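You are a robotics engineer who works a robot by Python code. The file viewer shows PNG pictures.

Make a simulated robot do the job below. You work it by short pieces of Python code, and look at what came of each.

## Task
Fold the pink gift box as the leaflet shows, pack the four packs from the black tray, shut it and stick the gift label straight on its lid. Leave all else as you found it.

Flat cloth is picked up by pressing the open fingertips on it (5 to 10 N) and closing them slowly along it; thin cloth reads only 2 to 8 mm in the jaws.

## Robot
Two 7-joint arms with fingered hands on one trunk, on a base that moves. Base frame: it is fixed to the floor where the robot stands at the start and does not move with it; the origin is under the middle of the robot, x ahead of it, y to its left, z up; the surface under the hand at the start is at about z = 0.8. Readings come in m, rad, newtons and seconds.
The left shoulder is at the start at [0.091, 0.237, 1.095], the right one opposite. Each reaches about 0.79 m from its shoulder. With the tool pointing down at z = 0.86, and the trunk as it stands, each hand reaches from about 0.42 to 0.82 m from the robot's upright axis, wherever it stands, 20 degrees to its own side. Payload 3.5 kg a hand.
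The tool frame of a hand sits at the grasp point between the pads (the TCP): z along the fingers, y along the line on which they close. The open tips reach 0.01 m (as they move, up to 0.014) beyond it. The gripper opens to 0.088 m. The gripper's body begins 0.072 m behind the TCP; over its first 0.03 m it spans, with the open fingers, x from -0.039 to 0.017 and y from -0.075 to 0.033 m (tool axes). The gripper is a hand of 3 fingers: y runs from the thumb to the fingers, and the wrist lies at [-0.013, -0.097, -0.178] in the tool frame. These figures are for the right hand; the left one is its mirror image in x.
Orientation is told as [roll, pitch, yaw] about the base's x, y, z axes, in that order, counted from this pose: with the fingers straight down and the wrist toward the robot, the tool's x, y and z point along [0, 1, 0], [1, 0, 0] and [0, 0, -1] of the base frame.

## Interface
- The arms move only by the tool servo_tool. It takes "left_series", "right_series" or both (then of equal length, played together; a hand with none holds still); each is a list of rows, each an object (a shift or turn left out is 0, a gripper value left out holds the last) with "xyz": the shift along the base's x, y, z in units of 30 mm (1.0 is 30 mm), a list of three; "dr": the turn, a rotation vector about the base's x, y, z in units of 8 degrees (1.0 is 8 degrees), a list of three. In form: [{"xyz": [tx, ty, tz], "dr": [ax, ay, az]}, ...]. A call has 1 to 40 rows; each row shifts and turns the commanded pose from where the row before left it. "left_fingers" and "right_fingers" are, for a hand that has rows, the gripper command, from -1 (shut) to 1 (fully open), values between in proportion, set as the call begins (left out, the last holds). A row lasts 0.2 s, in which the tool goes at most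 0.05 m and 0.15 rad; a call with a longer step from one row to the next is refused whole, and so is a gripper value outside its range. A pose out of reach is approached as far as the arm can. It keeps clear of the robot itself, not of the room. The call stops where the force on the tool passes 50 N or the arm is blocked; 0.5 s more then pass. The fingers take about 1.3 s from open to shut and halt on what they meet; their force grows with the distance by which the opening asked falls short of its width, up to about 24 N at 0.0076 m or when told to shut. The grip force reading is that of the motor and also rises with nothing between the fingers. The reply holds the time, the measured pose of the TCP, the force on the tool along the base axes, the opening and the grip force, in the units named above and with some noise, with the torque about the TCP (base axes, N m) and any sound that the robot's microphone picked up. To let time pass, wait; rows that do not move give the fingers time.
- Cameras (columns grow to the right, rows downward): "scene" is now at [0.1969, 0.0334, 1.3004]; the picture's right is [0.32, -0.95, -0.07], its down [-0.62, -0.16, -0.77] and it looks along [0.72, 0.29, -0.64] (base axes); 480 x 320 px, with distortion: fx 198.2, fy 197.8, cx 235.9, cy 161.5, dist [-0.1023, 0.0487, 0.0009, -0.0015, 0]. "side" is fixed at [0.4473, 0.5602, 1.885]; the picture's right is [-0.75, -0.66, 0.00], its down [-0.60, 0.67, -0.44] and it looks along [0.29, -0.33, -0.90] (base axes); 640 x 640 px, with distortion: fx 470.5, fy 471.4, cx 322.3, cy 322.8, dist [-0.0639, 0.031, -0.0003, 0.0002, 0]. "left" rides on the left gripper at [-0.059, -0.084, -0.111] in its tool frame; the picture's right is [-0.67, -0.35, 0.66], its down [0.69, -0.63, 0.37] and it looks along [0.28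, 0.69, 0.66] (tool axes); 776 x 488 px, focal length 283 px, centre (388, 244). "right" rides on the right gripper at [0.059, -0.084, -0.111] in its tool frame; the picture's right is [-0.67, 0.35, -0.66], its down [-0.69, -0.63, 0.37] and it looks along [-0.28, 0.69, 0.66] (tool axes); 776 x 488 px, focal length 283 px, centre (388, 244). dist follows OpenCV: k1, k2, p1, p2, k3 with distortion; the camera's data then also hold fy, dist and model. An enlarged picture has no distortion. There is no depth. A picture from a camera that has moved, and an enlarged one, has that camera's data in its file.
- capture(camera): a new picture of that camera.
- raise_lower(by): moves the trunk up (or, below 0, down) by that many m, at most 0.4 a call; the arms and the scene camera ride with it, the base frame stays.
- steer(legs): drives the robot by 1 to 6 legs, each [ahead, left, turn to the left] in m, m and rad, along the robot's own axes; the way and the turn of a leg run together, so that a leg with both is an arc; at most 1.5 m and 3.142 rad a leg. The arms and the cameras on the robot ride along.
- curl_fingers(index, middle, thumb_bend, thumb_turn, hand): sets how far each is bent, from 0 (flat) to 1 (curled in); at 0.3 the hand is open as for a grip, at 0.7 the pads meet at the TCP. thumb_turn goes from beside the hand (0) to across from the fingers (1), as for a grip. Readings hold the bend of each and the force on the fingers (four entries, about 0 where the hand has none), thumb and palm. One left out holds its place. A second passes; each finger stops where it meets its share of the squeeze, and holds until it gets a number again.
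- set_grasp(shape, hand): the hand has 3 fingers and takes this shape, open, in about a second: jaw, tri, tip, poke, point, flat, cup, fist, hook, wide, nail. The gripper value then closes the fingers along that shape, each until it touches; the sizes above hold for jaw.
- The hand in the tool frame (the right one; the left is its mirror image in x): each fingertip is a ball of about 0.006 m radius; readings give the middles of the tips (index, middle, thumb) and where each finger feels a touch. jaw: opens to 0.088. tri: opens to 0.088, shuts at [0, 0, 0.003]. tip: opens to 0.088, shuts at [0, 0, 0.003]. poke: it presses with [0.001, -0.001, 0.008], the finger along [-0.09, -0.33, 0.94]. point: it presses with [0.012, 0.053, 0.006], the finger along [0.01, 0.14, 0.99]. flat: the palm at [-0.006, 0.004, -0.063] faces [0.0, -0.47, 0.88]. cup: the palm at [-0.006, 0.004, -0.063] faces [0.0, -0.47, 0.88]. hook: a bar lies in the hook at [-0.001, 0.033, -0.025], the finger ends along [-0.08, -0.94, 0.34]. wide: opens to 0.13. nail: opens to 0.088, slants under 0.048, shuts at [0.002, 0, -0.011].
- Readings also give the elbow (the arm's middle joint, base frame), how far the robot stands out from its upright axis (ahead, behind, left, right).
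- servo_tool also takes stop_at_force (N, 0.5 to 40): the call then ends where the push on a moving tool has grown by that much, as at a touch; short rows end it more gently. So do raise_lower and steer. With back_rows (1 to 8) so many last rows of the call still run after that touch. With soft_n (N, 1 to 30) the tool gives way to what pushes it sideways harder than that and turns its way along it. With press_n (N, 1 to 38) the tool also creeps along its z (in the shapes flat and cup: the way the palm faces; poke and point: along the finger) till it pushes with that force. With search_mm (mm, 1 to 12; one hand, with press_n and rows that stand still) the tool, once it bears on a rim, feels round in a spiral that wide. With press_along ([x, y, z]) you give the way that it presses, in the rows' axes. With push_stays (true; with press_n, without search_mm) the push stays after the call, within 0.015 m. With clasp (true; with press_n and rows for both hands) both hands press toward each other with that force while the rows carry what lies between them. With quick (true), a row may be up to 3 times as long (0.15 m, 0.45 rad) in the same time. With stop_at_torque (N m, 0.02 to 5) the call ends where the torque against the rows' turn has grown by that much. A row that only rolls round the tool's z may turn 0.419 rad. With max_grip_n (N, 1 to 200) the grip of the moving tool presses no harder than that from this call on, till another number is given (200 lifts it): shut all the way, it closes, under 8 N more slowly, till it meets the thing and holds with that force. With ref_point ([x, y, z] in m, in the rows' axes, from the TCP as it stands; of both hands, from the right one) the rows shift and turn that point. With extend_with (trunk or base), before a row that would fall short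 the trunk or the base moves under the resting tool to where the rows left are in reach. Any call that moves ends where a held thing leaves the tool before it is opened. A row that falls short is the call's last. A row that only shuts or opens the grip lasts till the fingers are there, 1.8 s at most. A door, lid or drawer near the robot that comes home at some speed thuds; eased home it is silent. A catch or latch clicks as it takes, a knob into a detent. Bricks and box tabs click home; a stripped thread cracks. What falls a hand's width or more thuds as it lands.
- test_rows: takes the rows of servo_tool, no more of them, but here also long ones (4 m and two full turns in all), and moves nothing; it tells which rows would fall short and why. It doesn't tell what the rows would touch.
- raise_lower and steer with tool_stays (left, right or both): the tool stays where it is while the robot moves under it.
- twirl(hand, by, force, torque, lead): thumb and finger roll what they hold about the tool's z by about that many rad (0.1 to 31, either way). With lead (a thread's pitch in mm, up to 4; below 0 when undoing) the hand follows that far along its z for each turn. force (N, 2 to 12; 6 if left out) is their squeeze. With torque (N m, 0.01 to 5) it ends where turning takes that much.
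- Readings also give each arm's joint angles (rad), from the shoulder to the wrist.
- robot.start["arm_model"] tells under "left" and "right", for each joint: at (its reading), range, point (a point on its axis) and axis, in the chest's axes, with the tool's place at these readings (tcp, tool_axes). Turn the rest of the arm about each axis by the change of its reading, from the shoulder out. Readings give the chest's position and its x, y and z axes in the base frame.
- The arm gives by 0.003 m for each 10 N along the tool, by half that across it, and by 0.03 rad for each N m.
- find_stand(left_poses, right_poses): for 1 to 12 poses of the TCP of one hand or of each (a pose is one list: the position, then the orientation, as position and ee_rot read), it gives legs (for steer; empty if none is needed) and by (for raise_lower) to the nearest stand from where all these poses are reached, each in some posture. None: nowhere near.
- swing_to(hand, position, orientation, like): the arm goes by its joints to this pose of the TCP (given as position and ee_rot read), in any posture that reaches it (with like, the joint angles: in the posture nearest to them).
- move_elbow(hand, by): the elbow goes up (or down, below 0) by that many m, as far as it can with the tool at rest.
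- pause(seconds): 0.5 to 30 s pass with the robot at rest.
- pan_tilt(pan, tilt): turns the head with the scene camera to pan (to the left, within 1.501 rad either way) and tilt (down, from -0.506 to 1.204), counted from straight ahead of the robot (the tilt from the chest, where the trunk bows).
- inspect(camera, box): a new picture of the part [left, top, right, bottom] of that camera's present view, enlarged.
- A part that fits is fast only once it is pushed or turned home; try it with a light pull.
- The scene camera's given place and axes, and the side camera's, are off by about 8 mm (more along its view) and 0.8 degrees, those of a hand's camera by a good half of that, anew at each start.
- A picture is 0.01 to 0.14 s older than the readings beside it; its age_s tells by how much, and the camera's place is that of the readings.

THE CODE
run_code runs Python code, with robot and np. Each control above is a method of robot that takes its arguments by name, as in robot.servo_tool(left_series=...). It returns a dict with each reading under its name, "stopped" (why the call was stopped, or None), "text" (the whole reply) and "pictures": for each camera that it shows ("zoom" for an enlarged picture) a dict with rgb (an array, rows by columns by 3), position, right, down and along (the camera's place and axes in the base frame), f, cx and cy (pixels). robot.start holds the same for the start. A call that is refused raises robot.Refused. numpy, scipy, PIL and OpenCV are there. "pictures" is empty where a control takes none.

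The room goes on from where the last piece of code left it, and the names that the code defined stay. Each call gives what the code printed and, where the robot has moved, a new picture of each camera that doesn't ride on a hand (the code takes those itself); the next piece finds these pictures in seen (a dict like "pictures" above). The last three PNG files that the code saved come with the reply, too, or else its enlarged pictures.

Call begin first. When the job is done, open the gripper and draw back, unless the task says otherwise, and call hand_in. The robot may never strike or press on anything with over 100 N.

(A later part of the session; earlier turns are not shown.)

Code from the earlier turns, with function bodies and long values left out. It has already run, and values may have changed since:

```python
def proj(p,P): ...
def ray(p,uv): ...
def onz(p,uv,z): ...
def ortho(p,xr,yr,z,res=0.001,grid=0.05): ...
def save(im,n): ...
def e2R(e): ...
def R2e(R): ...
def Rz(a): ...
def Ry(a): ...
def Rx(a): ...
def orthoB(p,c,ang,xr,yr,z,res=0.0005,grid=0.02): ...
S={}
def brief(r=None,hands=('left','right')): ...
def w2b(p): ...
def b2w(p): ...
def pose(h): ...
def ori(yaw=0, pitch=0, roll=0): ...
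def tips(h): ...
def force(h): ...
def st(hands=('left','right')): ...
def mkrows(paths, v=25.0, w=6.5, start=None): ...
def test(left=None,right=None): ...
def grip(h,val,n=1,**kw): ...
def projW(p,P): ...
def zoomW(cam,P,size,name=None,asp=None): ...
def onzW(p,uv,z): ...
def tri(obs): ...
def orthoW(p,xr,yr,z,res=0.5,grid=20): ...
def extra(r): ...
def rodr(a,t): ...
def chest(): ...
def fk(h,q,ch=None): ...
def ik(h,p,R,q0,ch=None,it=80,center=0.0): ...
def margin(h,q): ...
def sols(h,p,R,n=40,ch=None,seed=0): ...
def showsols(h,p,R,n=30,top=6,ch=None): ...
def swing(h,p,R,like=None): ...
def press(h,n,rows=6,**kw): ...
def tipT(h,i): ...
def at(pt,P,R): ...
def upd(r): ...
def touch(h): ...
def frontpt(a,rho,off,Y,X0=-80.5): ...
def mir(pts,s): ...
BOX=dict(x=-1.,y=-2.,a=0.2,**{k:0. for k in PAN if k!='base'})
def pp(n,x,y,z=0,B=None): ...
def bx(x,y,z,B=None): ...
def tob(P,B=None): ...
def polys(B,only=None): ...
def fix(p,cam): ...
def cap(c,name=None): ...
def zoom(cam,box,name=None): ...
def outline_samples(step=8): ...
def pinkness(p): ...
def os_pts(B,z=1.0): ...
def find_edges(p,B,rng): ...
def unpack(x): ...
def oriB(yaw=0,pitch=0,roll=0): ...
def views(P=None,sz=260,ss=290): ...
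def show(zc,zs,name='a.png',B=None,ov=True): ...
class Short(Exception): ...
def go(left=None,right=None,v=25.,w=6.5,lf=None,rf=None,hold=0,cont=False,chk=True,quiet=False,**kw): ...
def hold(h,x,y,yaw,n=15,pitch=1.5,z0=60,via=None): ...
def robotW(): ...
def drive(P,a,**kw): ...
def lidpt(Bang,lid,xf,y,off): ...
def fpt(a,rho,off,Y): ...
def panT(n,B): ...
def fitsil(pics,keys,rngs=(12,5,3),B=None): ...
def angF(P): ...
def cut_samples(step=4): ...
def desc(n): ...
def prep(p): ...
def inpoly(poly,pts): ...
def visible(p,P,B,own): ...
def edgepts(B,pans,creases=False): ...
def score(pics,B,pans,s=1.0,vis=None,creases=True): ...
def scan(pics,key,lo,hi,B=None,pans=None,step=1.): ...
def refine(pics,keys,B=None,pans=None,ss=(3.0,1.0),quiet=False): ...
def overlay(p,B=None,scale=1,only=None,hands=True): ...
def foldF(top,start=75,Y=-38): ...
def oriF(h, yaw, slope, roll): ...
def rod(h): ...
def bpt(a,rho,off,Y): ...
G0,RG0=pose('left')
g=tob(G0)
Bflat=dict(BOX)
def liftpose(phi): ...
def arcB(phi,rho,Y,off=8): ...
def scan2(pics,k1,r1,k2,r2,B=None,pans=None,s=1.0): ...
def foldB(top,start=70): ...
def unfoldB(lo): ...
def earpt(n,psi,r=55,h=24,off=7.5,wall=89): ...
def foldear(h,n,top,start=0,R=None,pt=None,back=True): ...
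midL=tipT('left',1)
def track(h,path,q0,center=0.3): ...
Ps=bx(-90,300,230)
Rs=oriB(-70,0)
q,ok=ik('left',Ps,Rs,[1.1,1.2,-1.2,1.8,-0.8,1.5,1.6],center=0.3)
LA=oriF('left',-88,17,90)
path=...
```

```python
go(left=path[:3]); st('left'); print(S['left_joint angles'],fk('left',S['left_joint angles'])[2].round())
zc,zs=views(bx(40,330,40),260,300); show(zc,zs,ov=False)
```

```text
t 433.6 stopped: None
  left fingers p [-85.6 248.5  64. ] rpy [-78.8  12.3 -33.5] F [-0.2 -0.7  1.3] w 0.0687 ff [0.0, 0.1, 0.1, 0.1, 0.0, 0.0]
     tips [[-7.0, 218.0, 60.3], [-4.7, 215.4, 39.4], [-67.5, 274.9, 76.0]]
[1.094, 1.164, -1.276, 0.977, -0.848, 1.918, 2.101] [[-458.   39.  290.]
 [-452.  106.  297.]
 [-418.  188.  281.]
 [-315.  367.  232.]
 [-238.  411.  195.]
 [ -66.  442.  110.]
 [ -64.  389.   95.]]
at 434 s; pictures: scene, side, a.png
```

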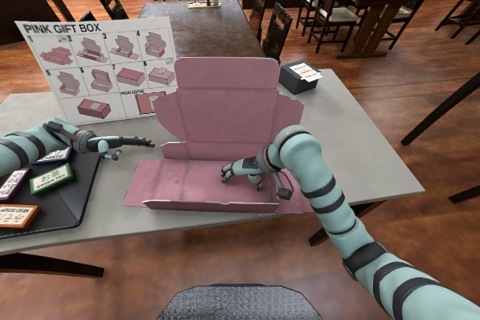

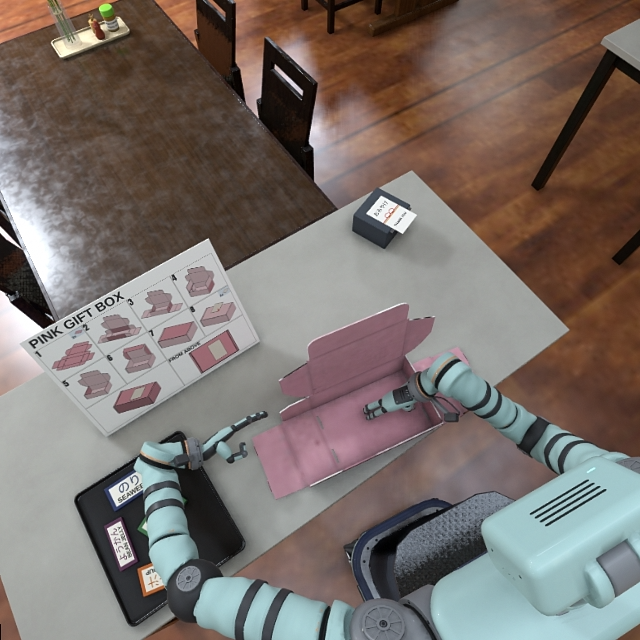

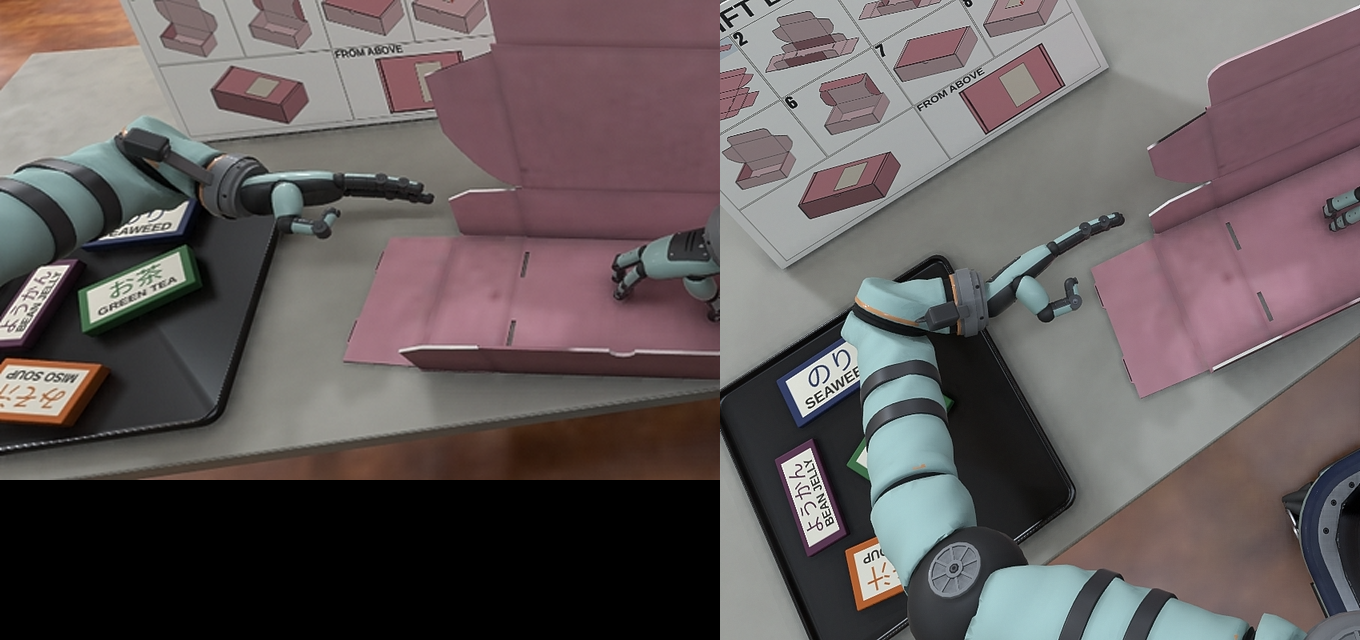

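```python
LA=oriF('left',-88,19,90)
go(left=at(midL,earpt('eBL',0,off=12,wall=81),LA))
z0=foldear('left','eBL',124,pt=midL,R=LA)
zc,zs=views(bx(0,0,40),260,300)
Bt=scan([zc,zs],'eBL',60,120); BOX.update(Bt)
go(left=[at(midL,bx(15,222,32),LA),at(midL,bx(-100,222,30),LA),at(midL,earpt('eFL',0,off=13,wall=84),LA)])
z0=foldear('left','eFL',127,pt=midL,R=LA)
zc,zs=views(bx(0,0,40),260,300)
Bt=scan([zc,zs],'eFL',60,120); BOX.update(refine([zc,zs],['x','y','a','B','eFL','eBL','F'],Bt)); show(zc,zs)
```

```text
eBL 124 [array([33., 95., 50.]), None, None] [0.6, 0.0, 0.0, 0.0, 0.1, 0.1]
scan eBL [(89.0, 1.04)]
eFL 127 [None, array([-31.,  94.,  26.]), None] [0.0, 0.7, 0.0, 0.0, 0.0, 0.0]
scan eFL [(86.0, 0.93), (70.0, 0.39), (64.0, 0.37)]
refine {'x': -63.0, 'y': -23.7, 'a': 10.4, 'B': 85.5, 'eFL': 86.3, 'eBL': 89.6, 'F': 85.8} score 53.2
at 457 s; pictures: scene, side, a.png
```

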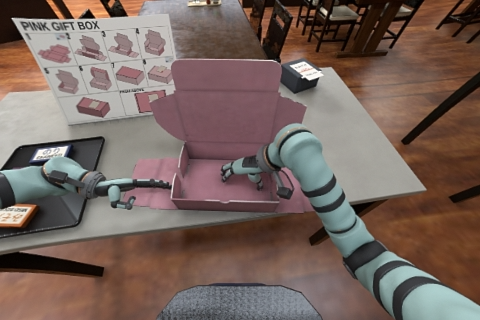

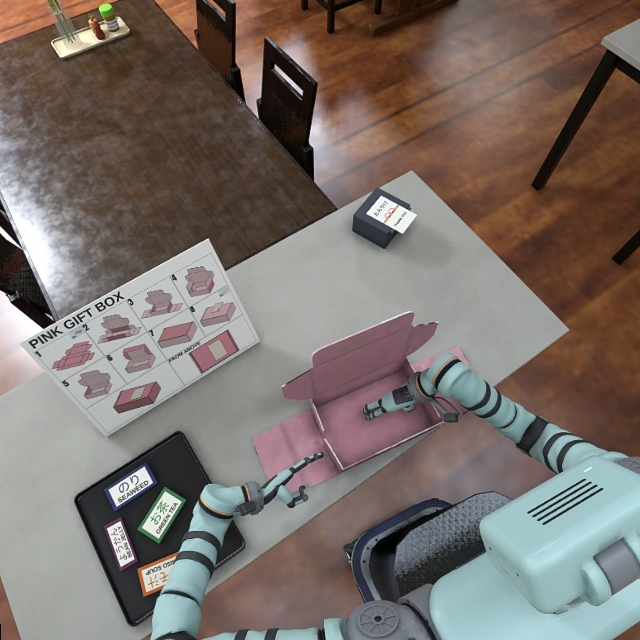

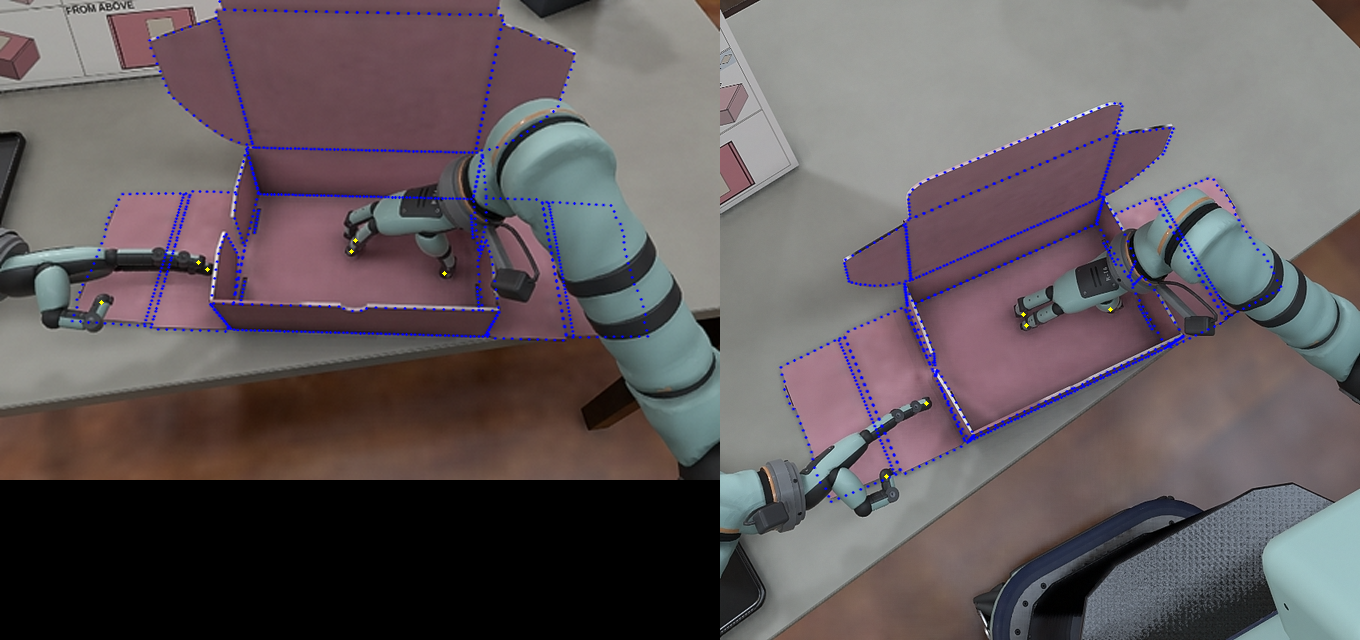

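```python
p,R=pose('right')
go(left=[at(midL,bx(-50,230,45),LA),at(midL,bx(-55,300,45),LA)])
G=pp('F',-79.5-52,-26); Rg=oriB(0,4)
go(right=[(p+[0,0,110],R),(G+[0,-30,75],oriB(25,2)),(G+[0,0,55],Rg)],rf=1)
go(right=(G,Rg),rf=-0.2,hold=2,v=12)
grip('right',-1,max_grip_n=20); st('right'); print(touch('right'))
G0,RG0=pose('right'); g=tob(G0); Bflat=dict(BOX)
def tiltpose(phi):
    c=np.array([80.5,g[1],1.]); Ra=Rz(Bflat['a'])
    return bx(*(Ry(phi)@(g-c)+c),B=Bflat),Ra@Ry(phi)@Ra.T@RG0
go(right=[tiltpose(a) for a in (7,14,21,27)],v=10); st('right')
zc,zs=views(bx(0,60,40),300,330); show(zc,zs,B=dict(BOX,tb=27)); cap('left','b.png')
```

```text
Traceback (most recent call last):
  File "code71", line 6, in <module>
    go(right=(G,Rg),rf=-0.2,hold=2,v=12)
    ~~^^^^^^^^^^^^^^^^^^^^^^^^^^^^^^^^^^
  File "code29", line 11, in go
    if 'fall short' in t: raise Short(t.split('fingertips')[0])
                          ^^^^^^^^^^^^^^^^^^^^^^^^^^^^^^^^^^^^^
Short: right hand would fall short: row 1 (row 1: joint 7 at its end (1 is at the shoulder); short by 0.026 m and 0.0 rad; another posture of the arm reaches the last pose; with extend_with the robot looks for a place from which the rows are in reach)
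right
at 466 s; pictures: scene, side
```

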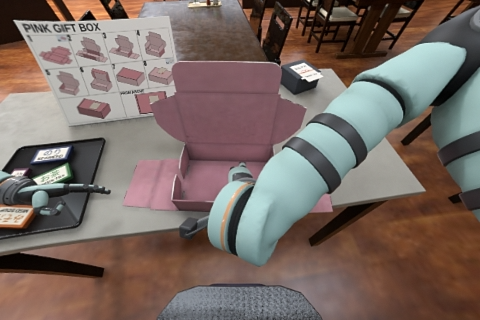

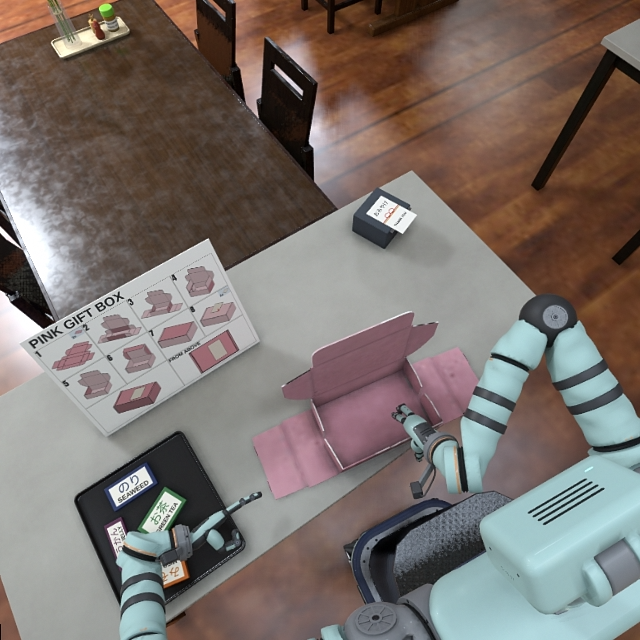

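```python
print(S['right_joint angles'],S['right_elbow'],tob([*robotW()[0],0]))
showsols('right',G,Rg)
```

```text
[1.974, 0.532, -1.593, 2.368, 1.709, -2.079, 3.026] [0.3951, 0.0483, 1.1804] [-444.514  -38.257    0.   ]
   right [ 2.3   0.32 -2.01  2.3  -2.59  1.52 -0.94] m 0.22 elbow [-115. -224.  446.]
   right [ 1.44  0.45 -1.39  2.3   2.65  2.64 -2.25] m 0.21 elbow [ -68. -322.  215.]
   right [ 0.31 -0.26 -0.78  2.27  1.49  2.46  2.63] m 0.14 elbow [-353. -253.    9.]
   right [ 0.25 -0.32 -0.77  2.26  0.12 -2.35  1.25] m 0.08 elbow [-374. -243.   13.]
   right [ 2.83 -0.05 -2.3   2.28  1.19 -0.8  -2.97] m 0.03 elbow [-265. -131.  509.]
at 466 s; pictures: none, as the robot has not moved
```

```python
pl_,Rl_=pose('left'); pr_,Rr_=pose('right')
go(left=(pl_+[0,0,50],Rl_),right=(pr_+[0,0,20],Rr_))
drive(bx(-530,0,0),BOX['a'])
go(right=[(G+[0,0,65],Rg)],rf=-0.2); print(S['right_joint angles'])
go(right=(G,Rg),v=12)
grip('right',-1,max_grip_n=20); st('right'); print(touch('right'))
G0,RG0=pose('right'); g=tob(G0); Bflat=dict(BOX)
def tiltpose(phi):
    c=np.array([80.5,g[1],1.]); Ra=Rz(Bflat['a'])
    return bx(*(Ry(phi)@(g-c)+c),B=Bflat),Ra@Ry(phi)@Ra.T@RG0
go(left=at(midL,bx(-50,305,45),LA))
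go(right=[tiltpose(a) for a in (7,14,21,27)],v=10); st('right')
zc,zs=views(bx(0,60,40),300,330); show(zc,zs,B=dict(BOX,tb=27)); cap('left','b.png')
```

```text
robot (array([-582.613, -119.094]), np.float64(10.236843061097002)) None
[1.819, 0.757, -1.463, 2.238, 1.555, -1.944, 2.552]
t 476.5 stopped: None
  right jaw p [-138.6  -66.1   54.3] rpy [ 0.2 -4.  10.5] F [0.7 0.2 0.1] w 0.0026 ff [0.4, 0.0, 0.0, 0.0, 0.1, 0.0]
     tips [[-134.3, -59.8, 51.4], [-131.6, -73.4, 51.3], [-148.3, -67.6, 50.7]]
[[-139.7, -61.7, 51.1], None, None]
t 480.9 stopped: None
  right jaw p [-96.3 -57.  121.5] rpy [-0.  23.1 10.3] F [ 0.3 -0.6 -0.5] w 0.0013 ff [10.8, 6.7, 0.0, 0.0, 16.9, 0.0]
     tips [[-94.2, -53.5, 117.9], [-92.6, -66.0, 118.4], [-101.7, -59.1, 122.4]]
at 481 s; pictures: scene, side, a.png, b.png
```

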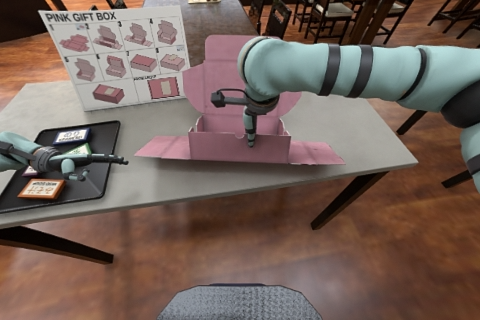

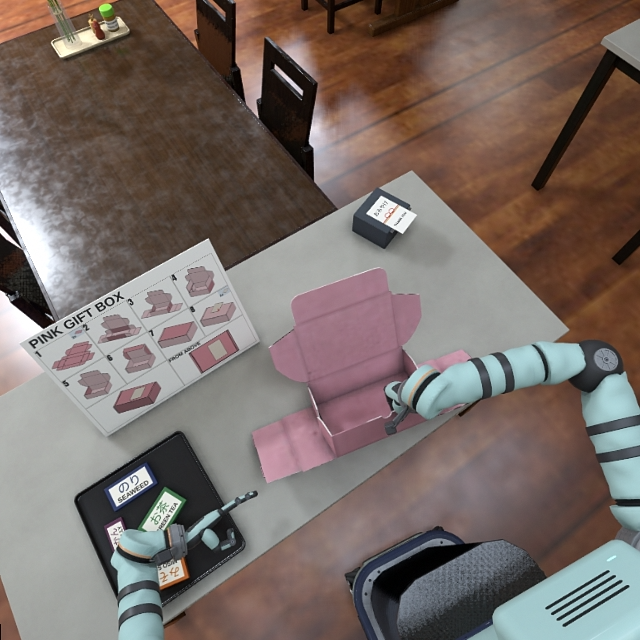

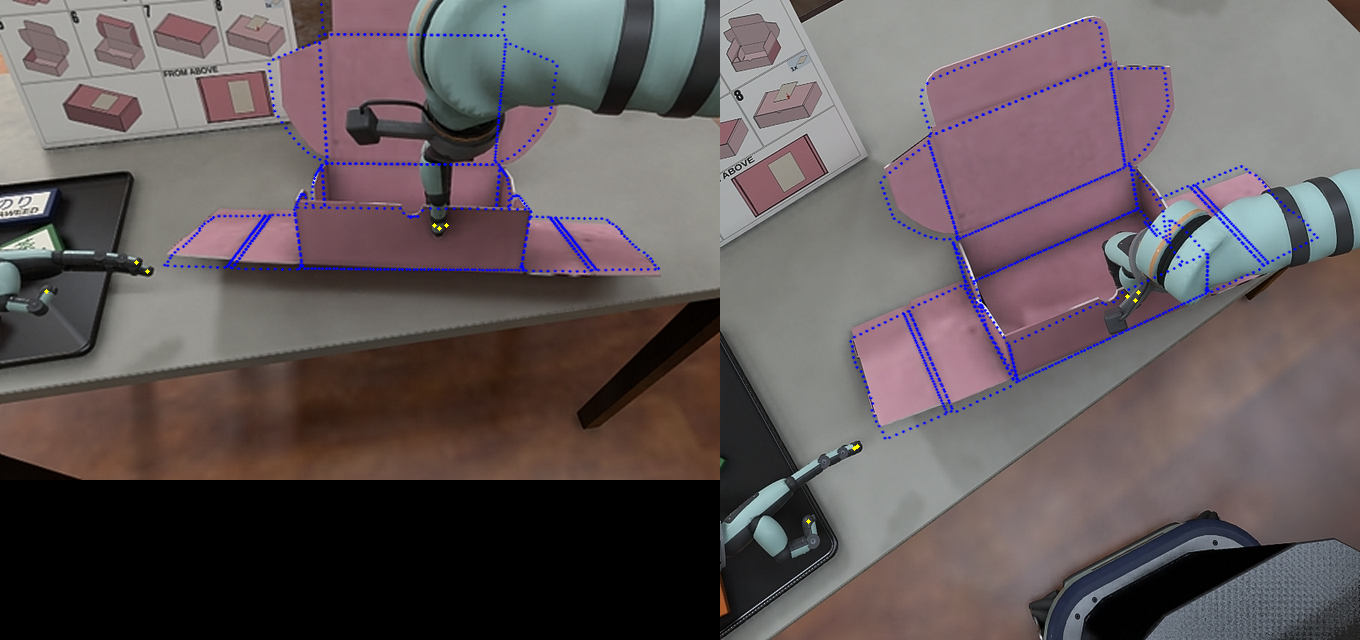

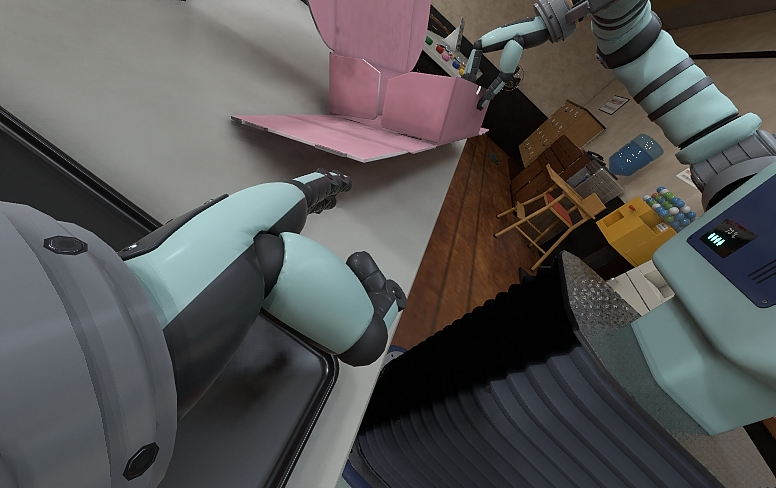

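```python
go(left=[at(midL,bx(-42,300,13),LA),at(midL,bx(-40,238,12),LA)],v=12); st('left')
go(right=[tiltpose(a) for a in (21,14,7,0)]+[(G0-[0,0,2],RG0)],v=8); st(); print(touch('left'))
zc,zs=views(bx(0,60,40),300,330)
Bt=scan([zc,zs],'SL',5,30); Bt=refine([zc,zs],['x','y','a','B','F','SL','tr'],Bt); show(zc,zs,B=Bt)
```

```text
t 483.3 stopped: None
  left fingers p [-225.4  234.9   34.7] rpy [-76.8  13.8 -33. ] F [ 0.2  1.  -0.6] w 0.0686 ff [0.0, 0.0, 0.1, 0.0, 0.0, 0.1]
     tips [[-147.0, 205.2, 30.1], [-143.6, 203.8, 8.7], [-207.4, 260.8, 47.7]]
t 486.4 stopped: None
  left fingers p [-225.7  235.3   34.4] rpy [-76.7  13.8 -33.1] F [ 0.   0.  -0.6] w 0.0681 ff [1.0, 0.0, 0.0, 0.0, 0.0, 0.1]
     tips [[-148.7, 204.6, 30.7], [-144.0, 204.1, 8.3], [-207.7, 261.1, 47.5]]
  right jaw p [-140.5  -67.3   53.5] rpy [ 0.3 -3.7 10.5] F [-0.4  0.8  2.9] w 0.001 ff [9.7, 9.2, 0.0, 0.0, 18.4, 0.0]
     tips [[-140.2, -59.1, 51.1], [-135.7, -75.9, 52.7], [-147.6, -67.5, 51.7]]
[[-147.7, 203.1, 35.7], None, None]
scan SL [(18.0, 0.52)]
refine {'x': -65.3, 'y': -24.2, 'a': 10.4, 'B': 83.9, 'F': 84.8, 'SL': 19.4, 'tr': -0.0} score 56.3
at 487 s; pictures: scene, side, a.png
```

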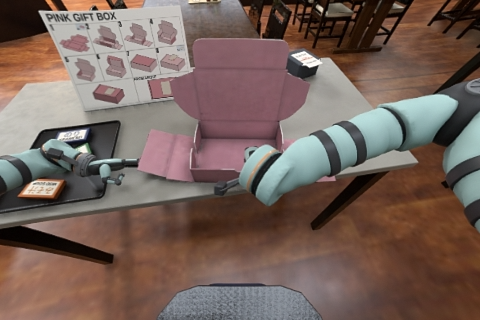

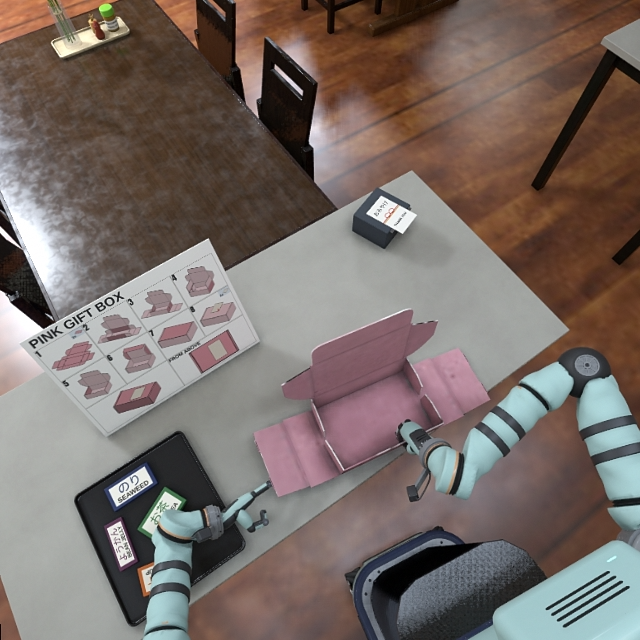

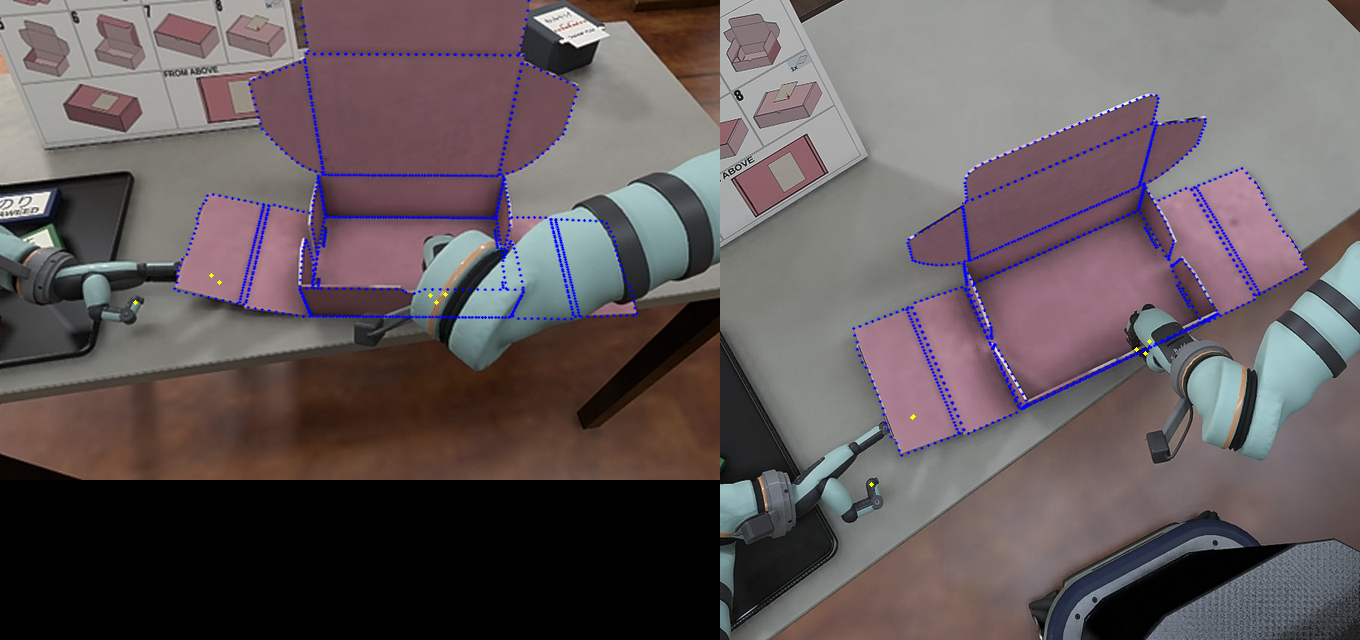

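```python
BOX.update(Bt)
def spt(side,a,rho,X=0,off=7.5):
    s=1 if side=='L' else -1
    return pp('S'+side,X,s*(123.5+rho),-off,dict(BOX,**{'S'+side:a}))
press('right',8,6,push_stays=True)
idxL=np.array([-9.8,80.8,-21.])
go(left=[at(idxL,spt('L',a,118,X),LA) for a,X in ((28,-38),(38,-32),(48,-25),(58,-18),(66,-12))],v=9)
print(touch('left'),S['left_finger forces'],S['right_finger forces'],force('right'))
go(left=[at(idxL,spt('L',a,118,-10),LA) for a in (52,42,32)],v=12); print(S['left_finger forces'])
zc,zs=views(bx(0,60,40),300,330)
Bt=scan([zc,zs],'SL',30,60); BOX.update(refine([zc,zs],['x','y','a','B','F','SL'],Bt)); show(zc,zs)
```

```text
[[-96.8, 144.7, 116.5], None, None] [1.0, 0.0, 0.0, 0.0, 0.0, 0.0] [12.9, 8.5, 0.0, 0.1, 20.0, 0.0] [-0.057  0.444  7.   ]
[0.1, 0.0, 0.0, 0.0, 0.1, 0.0]
scan SL [(45.0, 0.26), (38.0, 0.21)]
refine {'x': -60.7, 'y': -27.1, 'a': 8.1, 'B': 83.8, 'F': 82.5, 'SL': 34.9} score 56.4
at 494 s; pictures: scene, side, a.png
```

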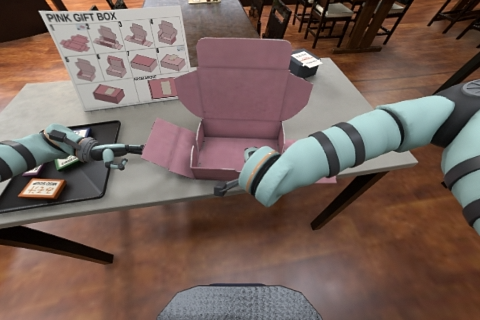

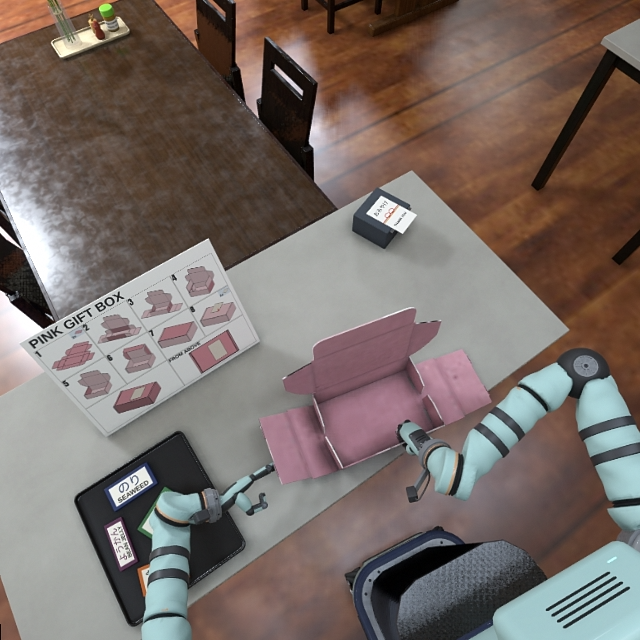

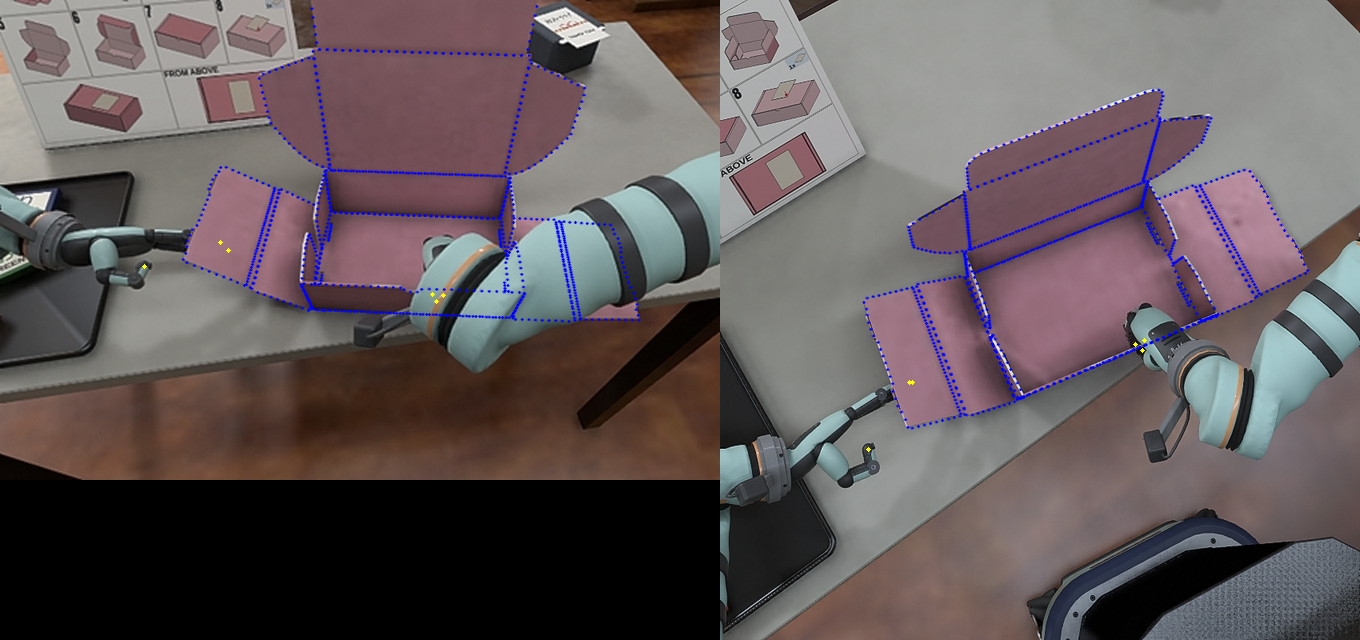

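```python
grip('right',-0.1,max_grip_n=200)
p,R=pose('right')
go(right=[(p+[0,0,70],R),(bx(-30,-60,135),oriB(50))],rf=1)
go(right=[(bx(-10,-48,110),oriB(75,1.5))])
hold('right',-10,-48,75,n=22,z0=90)
LB=oriF('left',-88,26,90)
go(left=[at(midL,bx(-20,290,50),LA),at(midL,bx(-25,290,130),LB),at(midL,bx(-32,98,110),LB)])
for X in (-34,34):
    go(left=at(midL,bx(X,98,85),LB)); go(left=at(midL,bx(X,98,61),LB),v=4,hold=2)
    print(X,[None if t is None else tob(t).round(0) for t in (touch('left') or [])],S['left_finger forces'],tob(tips('left')[1]))
    go(left=at(midL,bx(X,98,95),LB),v=10)
go(left=at(midL,bx(-10,200,170),LB))
zc,zs=views(bx(0,60,40),300,330)
BOX.update(refine([zc,zs],['x','y','a','B','F','SL','eFL','eBL'],dict(BOX,F=87,B=87))); show(zc,zs)
```

```text
t 503.6 stopped: None
  right jaw p [-65.6 -76.   10.1] rpy [-0.2 -1.7 82.9] F [-0.4 -6.  20.4] w 0.0792 ff [0.0, 11.6, 0.1, 0.0, 8.9, 0.0]
     tips [[-64.0, -28.1, 8.2], [-50.8, -26.9, 8.0], [-71.1, -124.8, 8.2]]
-34 [None, array([-34., 126.,  72.]), None] [0.1, 6.1, 0.0, 0.0, 0.0, 0.0] [-32.401  98.165  62.072]
34 [None, array([ 37., 122.,  70.]), None] [0.1, 6.9, 0.0, 0.1, 0.0, 0.0] [33.8   96.347 63.465]
refine {'x': -60.6, 'y': -26.6, 'a': 8.1, 'B': 88.7, 'F': 86.6, 'SL': 27.0, 'eFL': 81.4, 'eBL': 84.5} score 59.1
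at 521 s; pictures: scene, side, a.png
```

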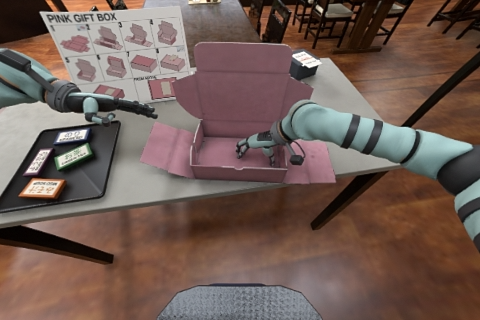

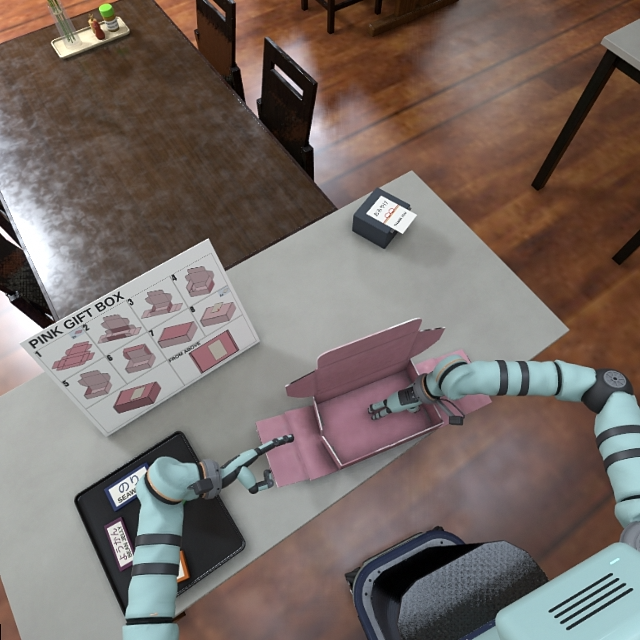

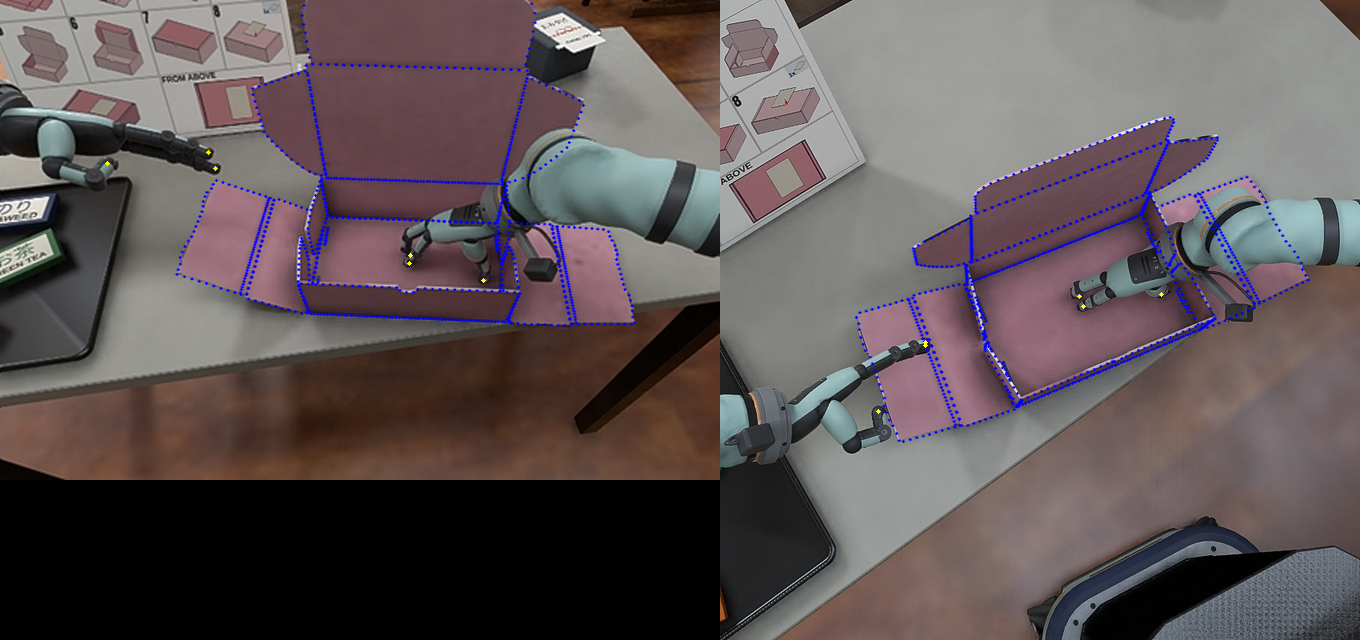

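```python
for n in ('eFL','eBL'):
    go(left=[at(midL,earpt(n,65,r=52,h=75),LB),at(midL,earpt(n,68,r=52,h=38),LB)])
    go(left=[at(midL,earpt(n,a,r=52,h=36),LB) for a in (80,92,104,114,122)],v=9,hold=2); print(S['left_finger forces'])
    go(left=[at(midL,earpt(n,a,r=52,h=38),LB) for a in (105,88,70)]+[at(midL,earpt(n,65,r=52,h=85),LB)],v=14)
go(left=at(midL,bx(-10,300,130),LB))
zc,zs=views(bx(0,60,40),300,330)
Bt=scan([zc,zs],'eFL',70,110); Bt=scan([zc,zs],'eBL',70,110,B=Bt)
BOX.update(refine([zc,zs],['x','y','a','B','F','SL','eFL','eBL'],Bt)); show(zc,zs)
```

```text
[0.7, 0.1, 0.0, 0.1, 0.0, 0.0]
[0.0, 0.7, 0.0, 0.0, 0.1, 0.1]
scan eFL [(89.0, 0.87)]
scan eBL [(92.0, 1.09)]
refine {'x': -60.7, 'y': -26.5, 'a': 8.1, 'B': 86.6, 'F': 86.4, 'SL': 28.0, 'eFL': 88.6, 'eBL': 91.5} score 58.4
at 540 s; pictures: scene, side, a.png
```

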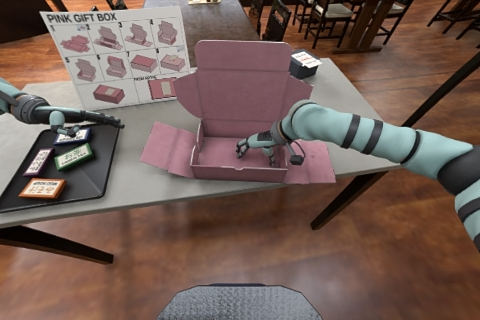

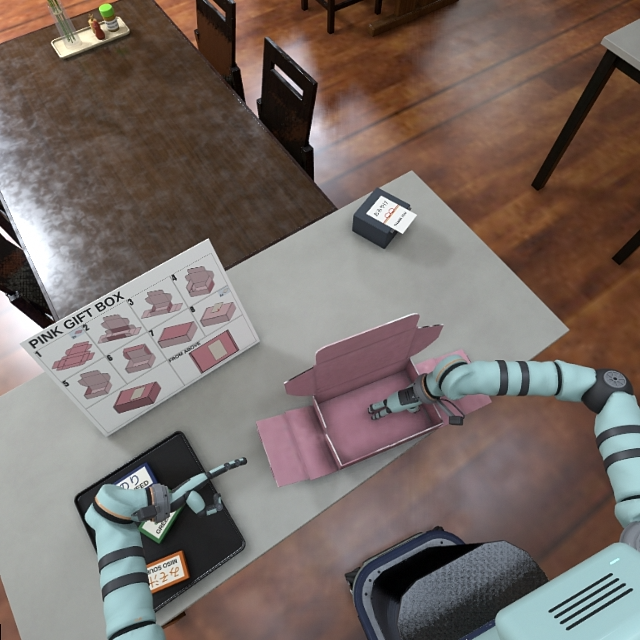

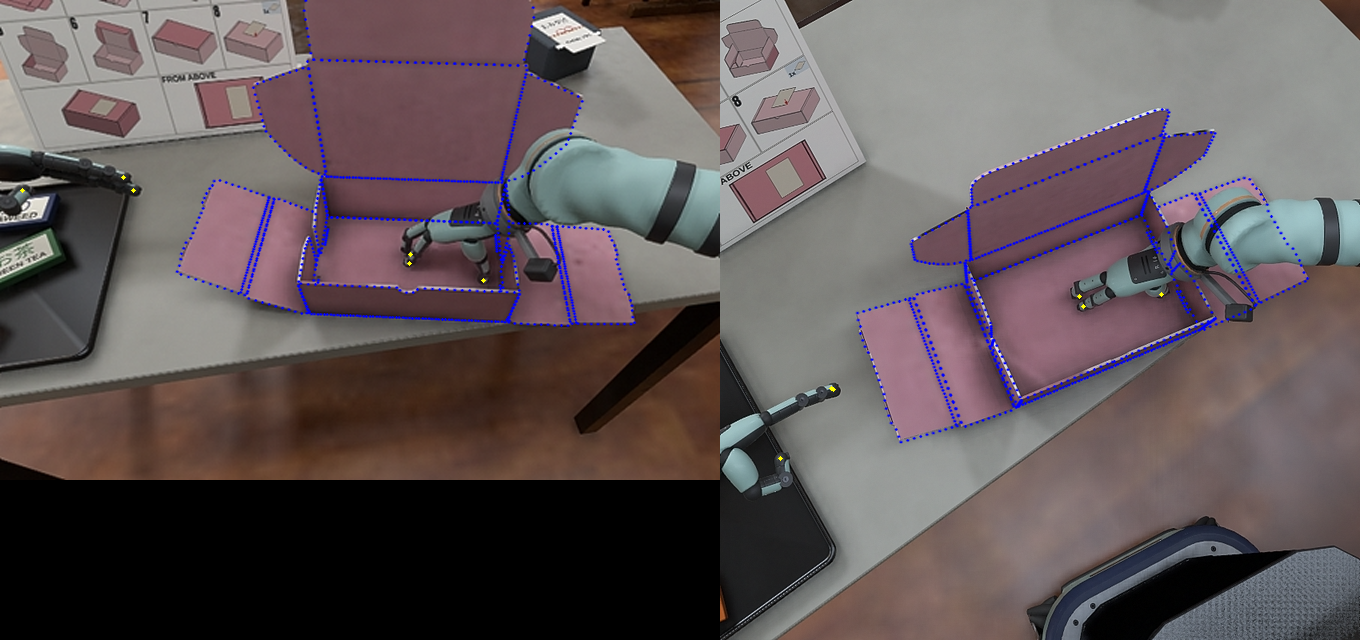

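```python
def ipt(side,gam,r,X=0,off=7.5,Sa=90):
    s=1 if side=='L' else -1
    return pp('I'+side,X,s*(204+r),-off,dict(BOX,**{'S'+side:Sa,'M'+side:gam/2,'I'+side:gam/2}))
def tb(h): return [None if t is None else tob(t).round(0).tolist() for t in (touch(h) or [])]
go(left=[at(idxL,bx(-10,300,45),LA),at(idxL,spt('L',22,125,-8),LA)],v=15)
go(left=[at(idxL,spt('L',a,128,-5),LA) for a in (32,44,56,68,80)]+[at(idxL,spt('L',88,132,0),LA)],v=10); print(tb('left'),S['left_finger forces'])
for gam in (15,30,45):
    go(left=at(midL,ipt('L',gam,40),LA),v=6); print(gam,tb('left'),S['left_finger forces'])
zc,zs=views(bx(0,90,60),200,200)
Bt=dict(BOX,SL=90,ML=22,IL=23); Bt=refine([zc,zs],['x','y','a','B','F','SL','ML','IL'],Bt); show(zc,zs,B=Bt); cap('right','b.png')
```

```text
[None, [5.0, 124.0, 118.0], None] [0.0, 0.7, 0.0, 0.1, 0.0, 0.0]
15 [None, [3.0, 113.0, 129.0], None] [0.0, 0.8, 0.1, 0.0, 0.1, 0.0]
30 [None, [0.0, 102.0, 127.0], None] [0.0, 1.6, 0.0, 0.0, 0.0, 0.0]
45 [None, [14.0, 95.0, 120.0], None] [0.0, 1.9, 0.0, 0.1, 0.0, 0.1]
refine {'x': -61.3, 'y': -26.3, 'a': 8.0, 'B': 86.6, 'F': 87.0, 'SL': 89.5, 'ML': 19.3, 'IL': 20.4} score 40.2
at 555 s; pictures: scene, side, a.png, b.png
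```

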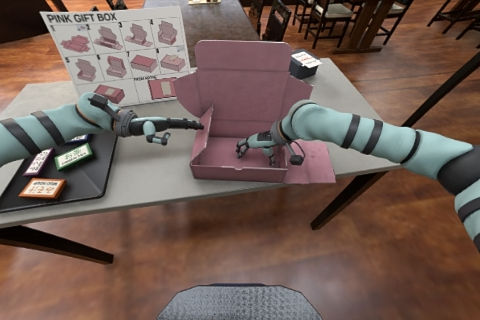

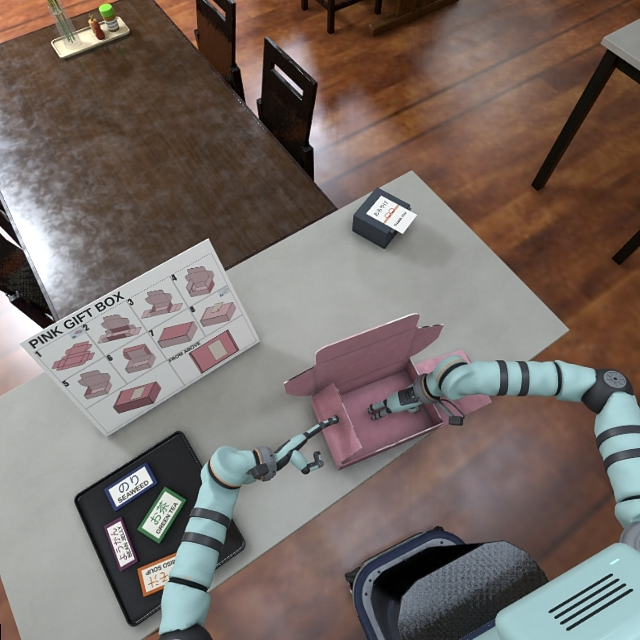

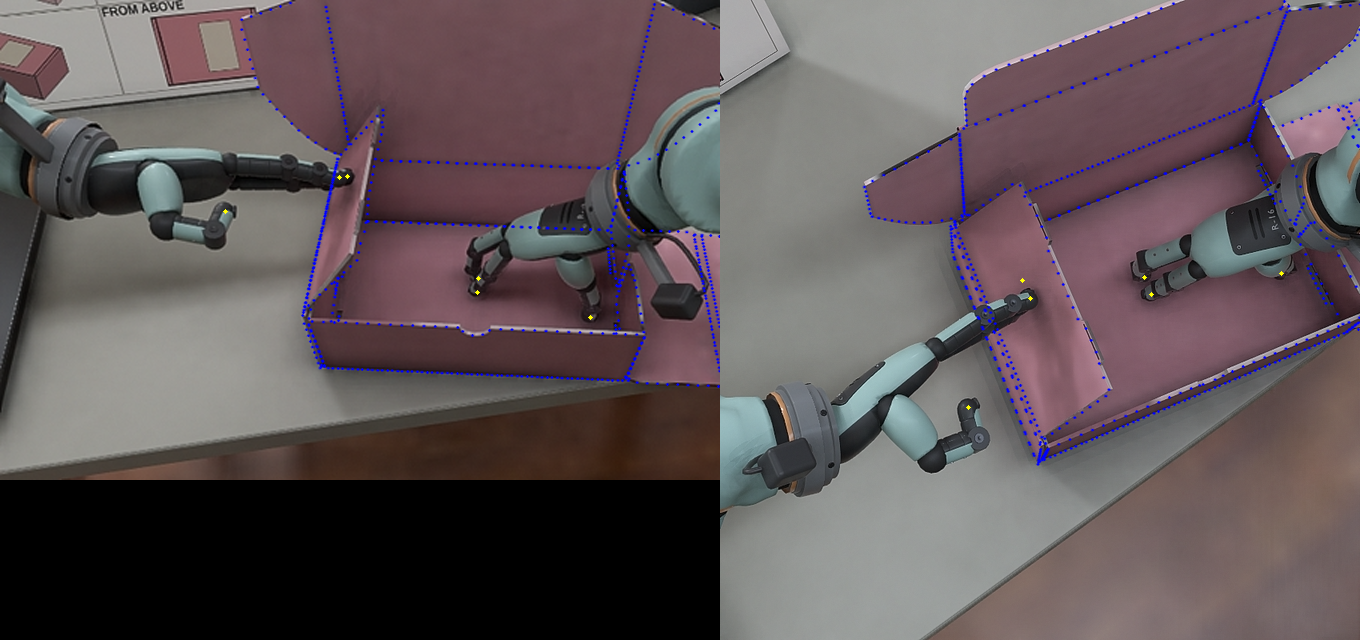

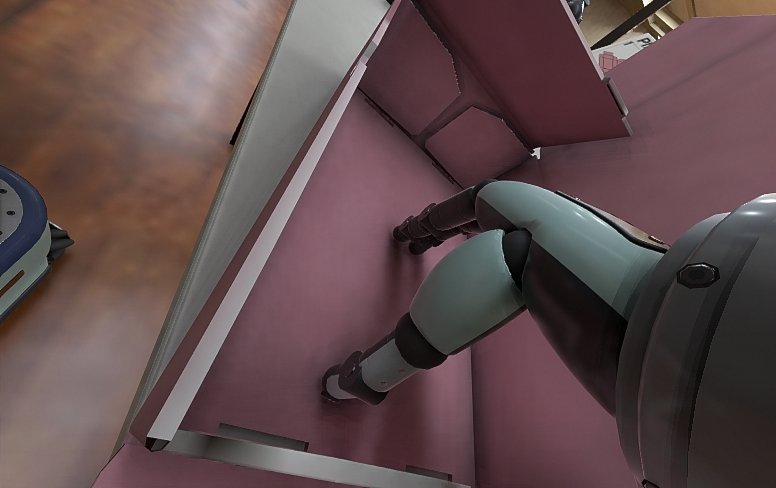

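```python
for gam,sl,r_ in ((60,22,44),(75,25,47),(90,28,50),(105,36,52),(120,48,52)):
    go(left=at(midL,ipt('L',gam,r_),oriF('left',-88,sl,90)),v=6,w=3); print(gam,tb('left'),S['left_finger forces'])
    if max(S['left_finger forces'])>7: break
zc,zs=views(bx(0,90,60),200,200); hr=cap('right')
Bt=dict(Bt,SL=85,ML=60,IL=62); Bt=refine([zc,zs,hr],['B','F','SL','ML','IL'],Bt); show(zc,zs,B=Bt); save(overlay(hr,Bt),'b.png')
```

```text
60 [None, [6.0, 82.0, 111.0], None] [0.0, 2.5, 0.0, 0.1, 0.1, 0.0]
75 [None, [10.0, 69.0, 104.0], None] [0.0, 2.0, 0.0, 0.1, 0.0, 0.0]
90 [None, [4.0, 64.0, 92.0], None] [0.1, 1.8, 0.1, 0.1, 0.0, 0.1]
105 [None, [7.0, 60.0, 78.0], None] [0.0, 1.5, 0.0, 0.0, 0.1, 0.0]
120 [None, [-1.0, 74.0, 47.0], None] [0.0, 2.5, 0.1, 0.0, 0.0, 0.0]
refine {'B': 86.7, 'F': 87.7, 'SL': 87.1, 'ML': 57.4, 'IL': 59.4} score 46.3
at 565 s; pictures: scene, side, a.png, b.png
```

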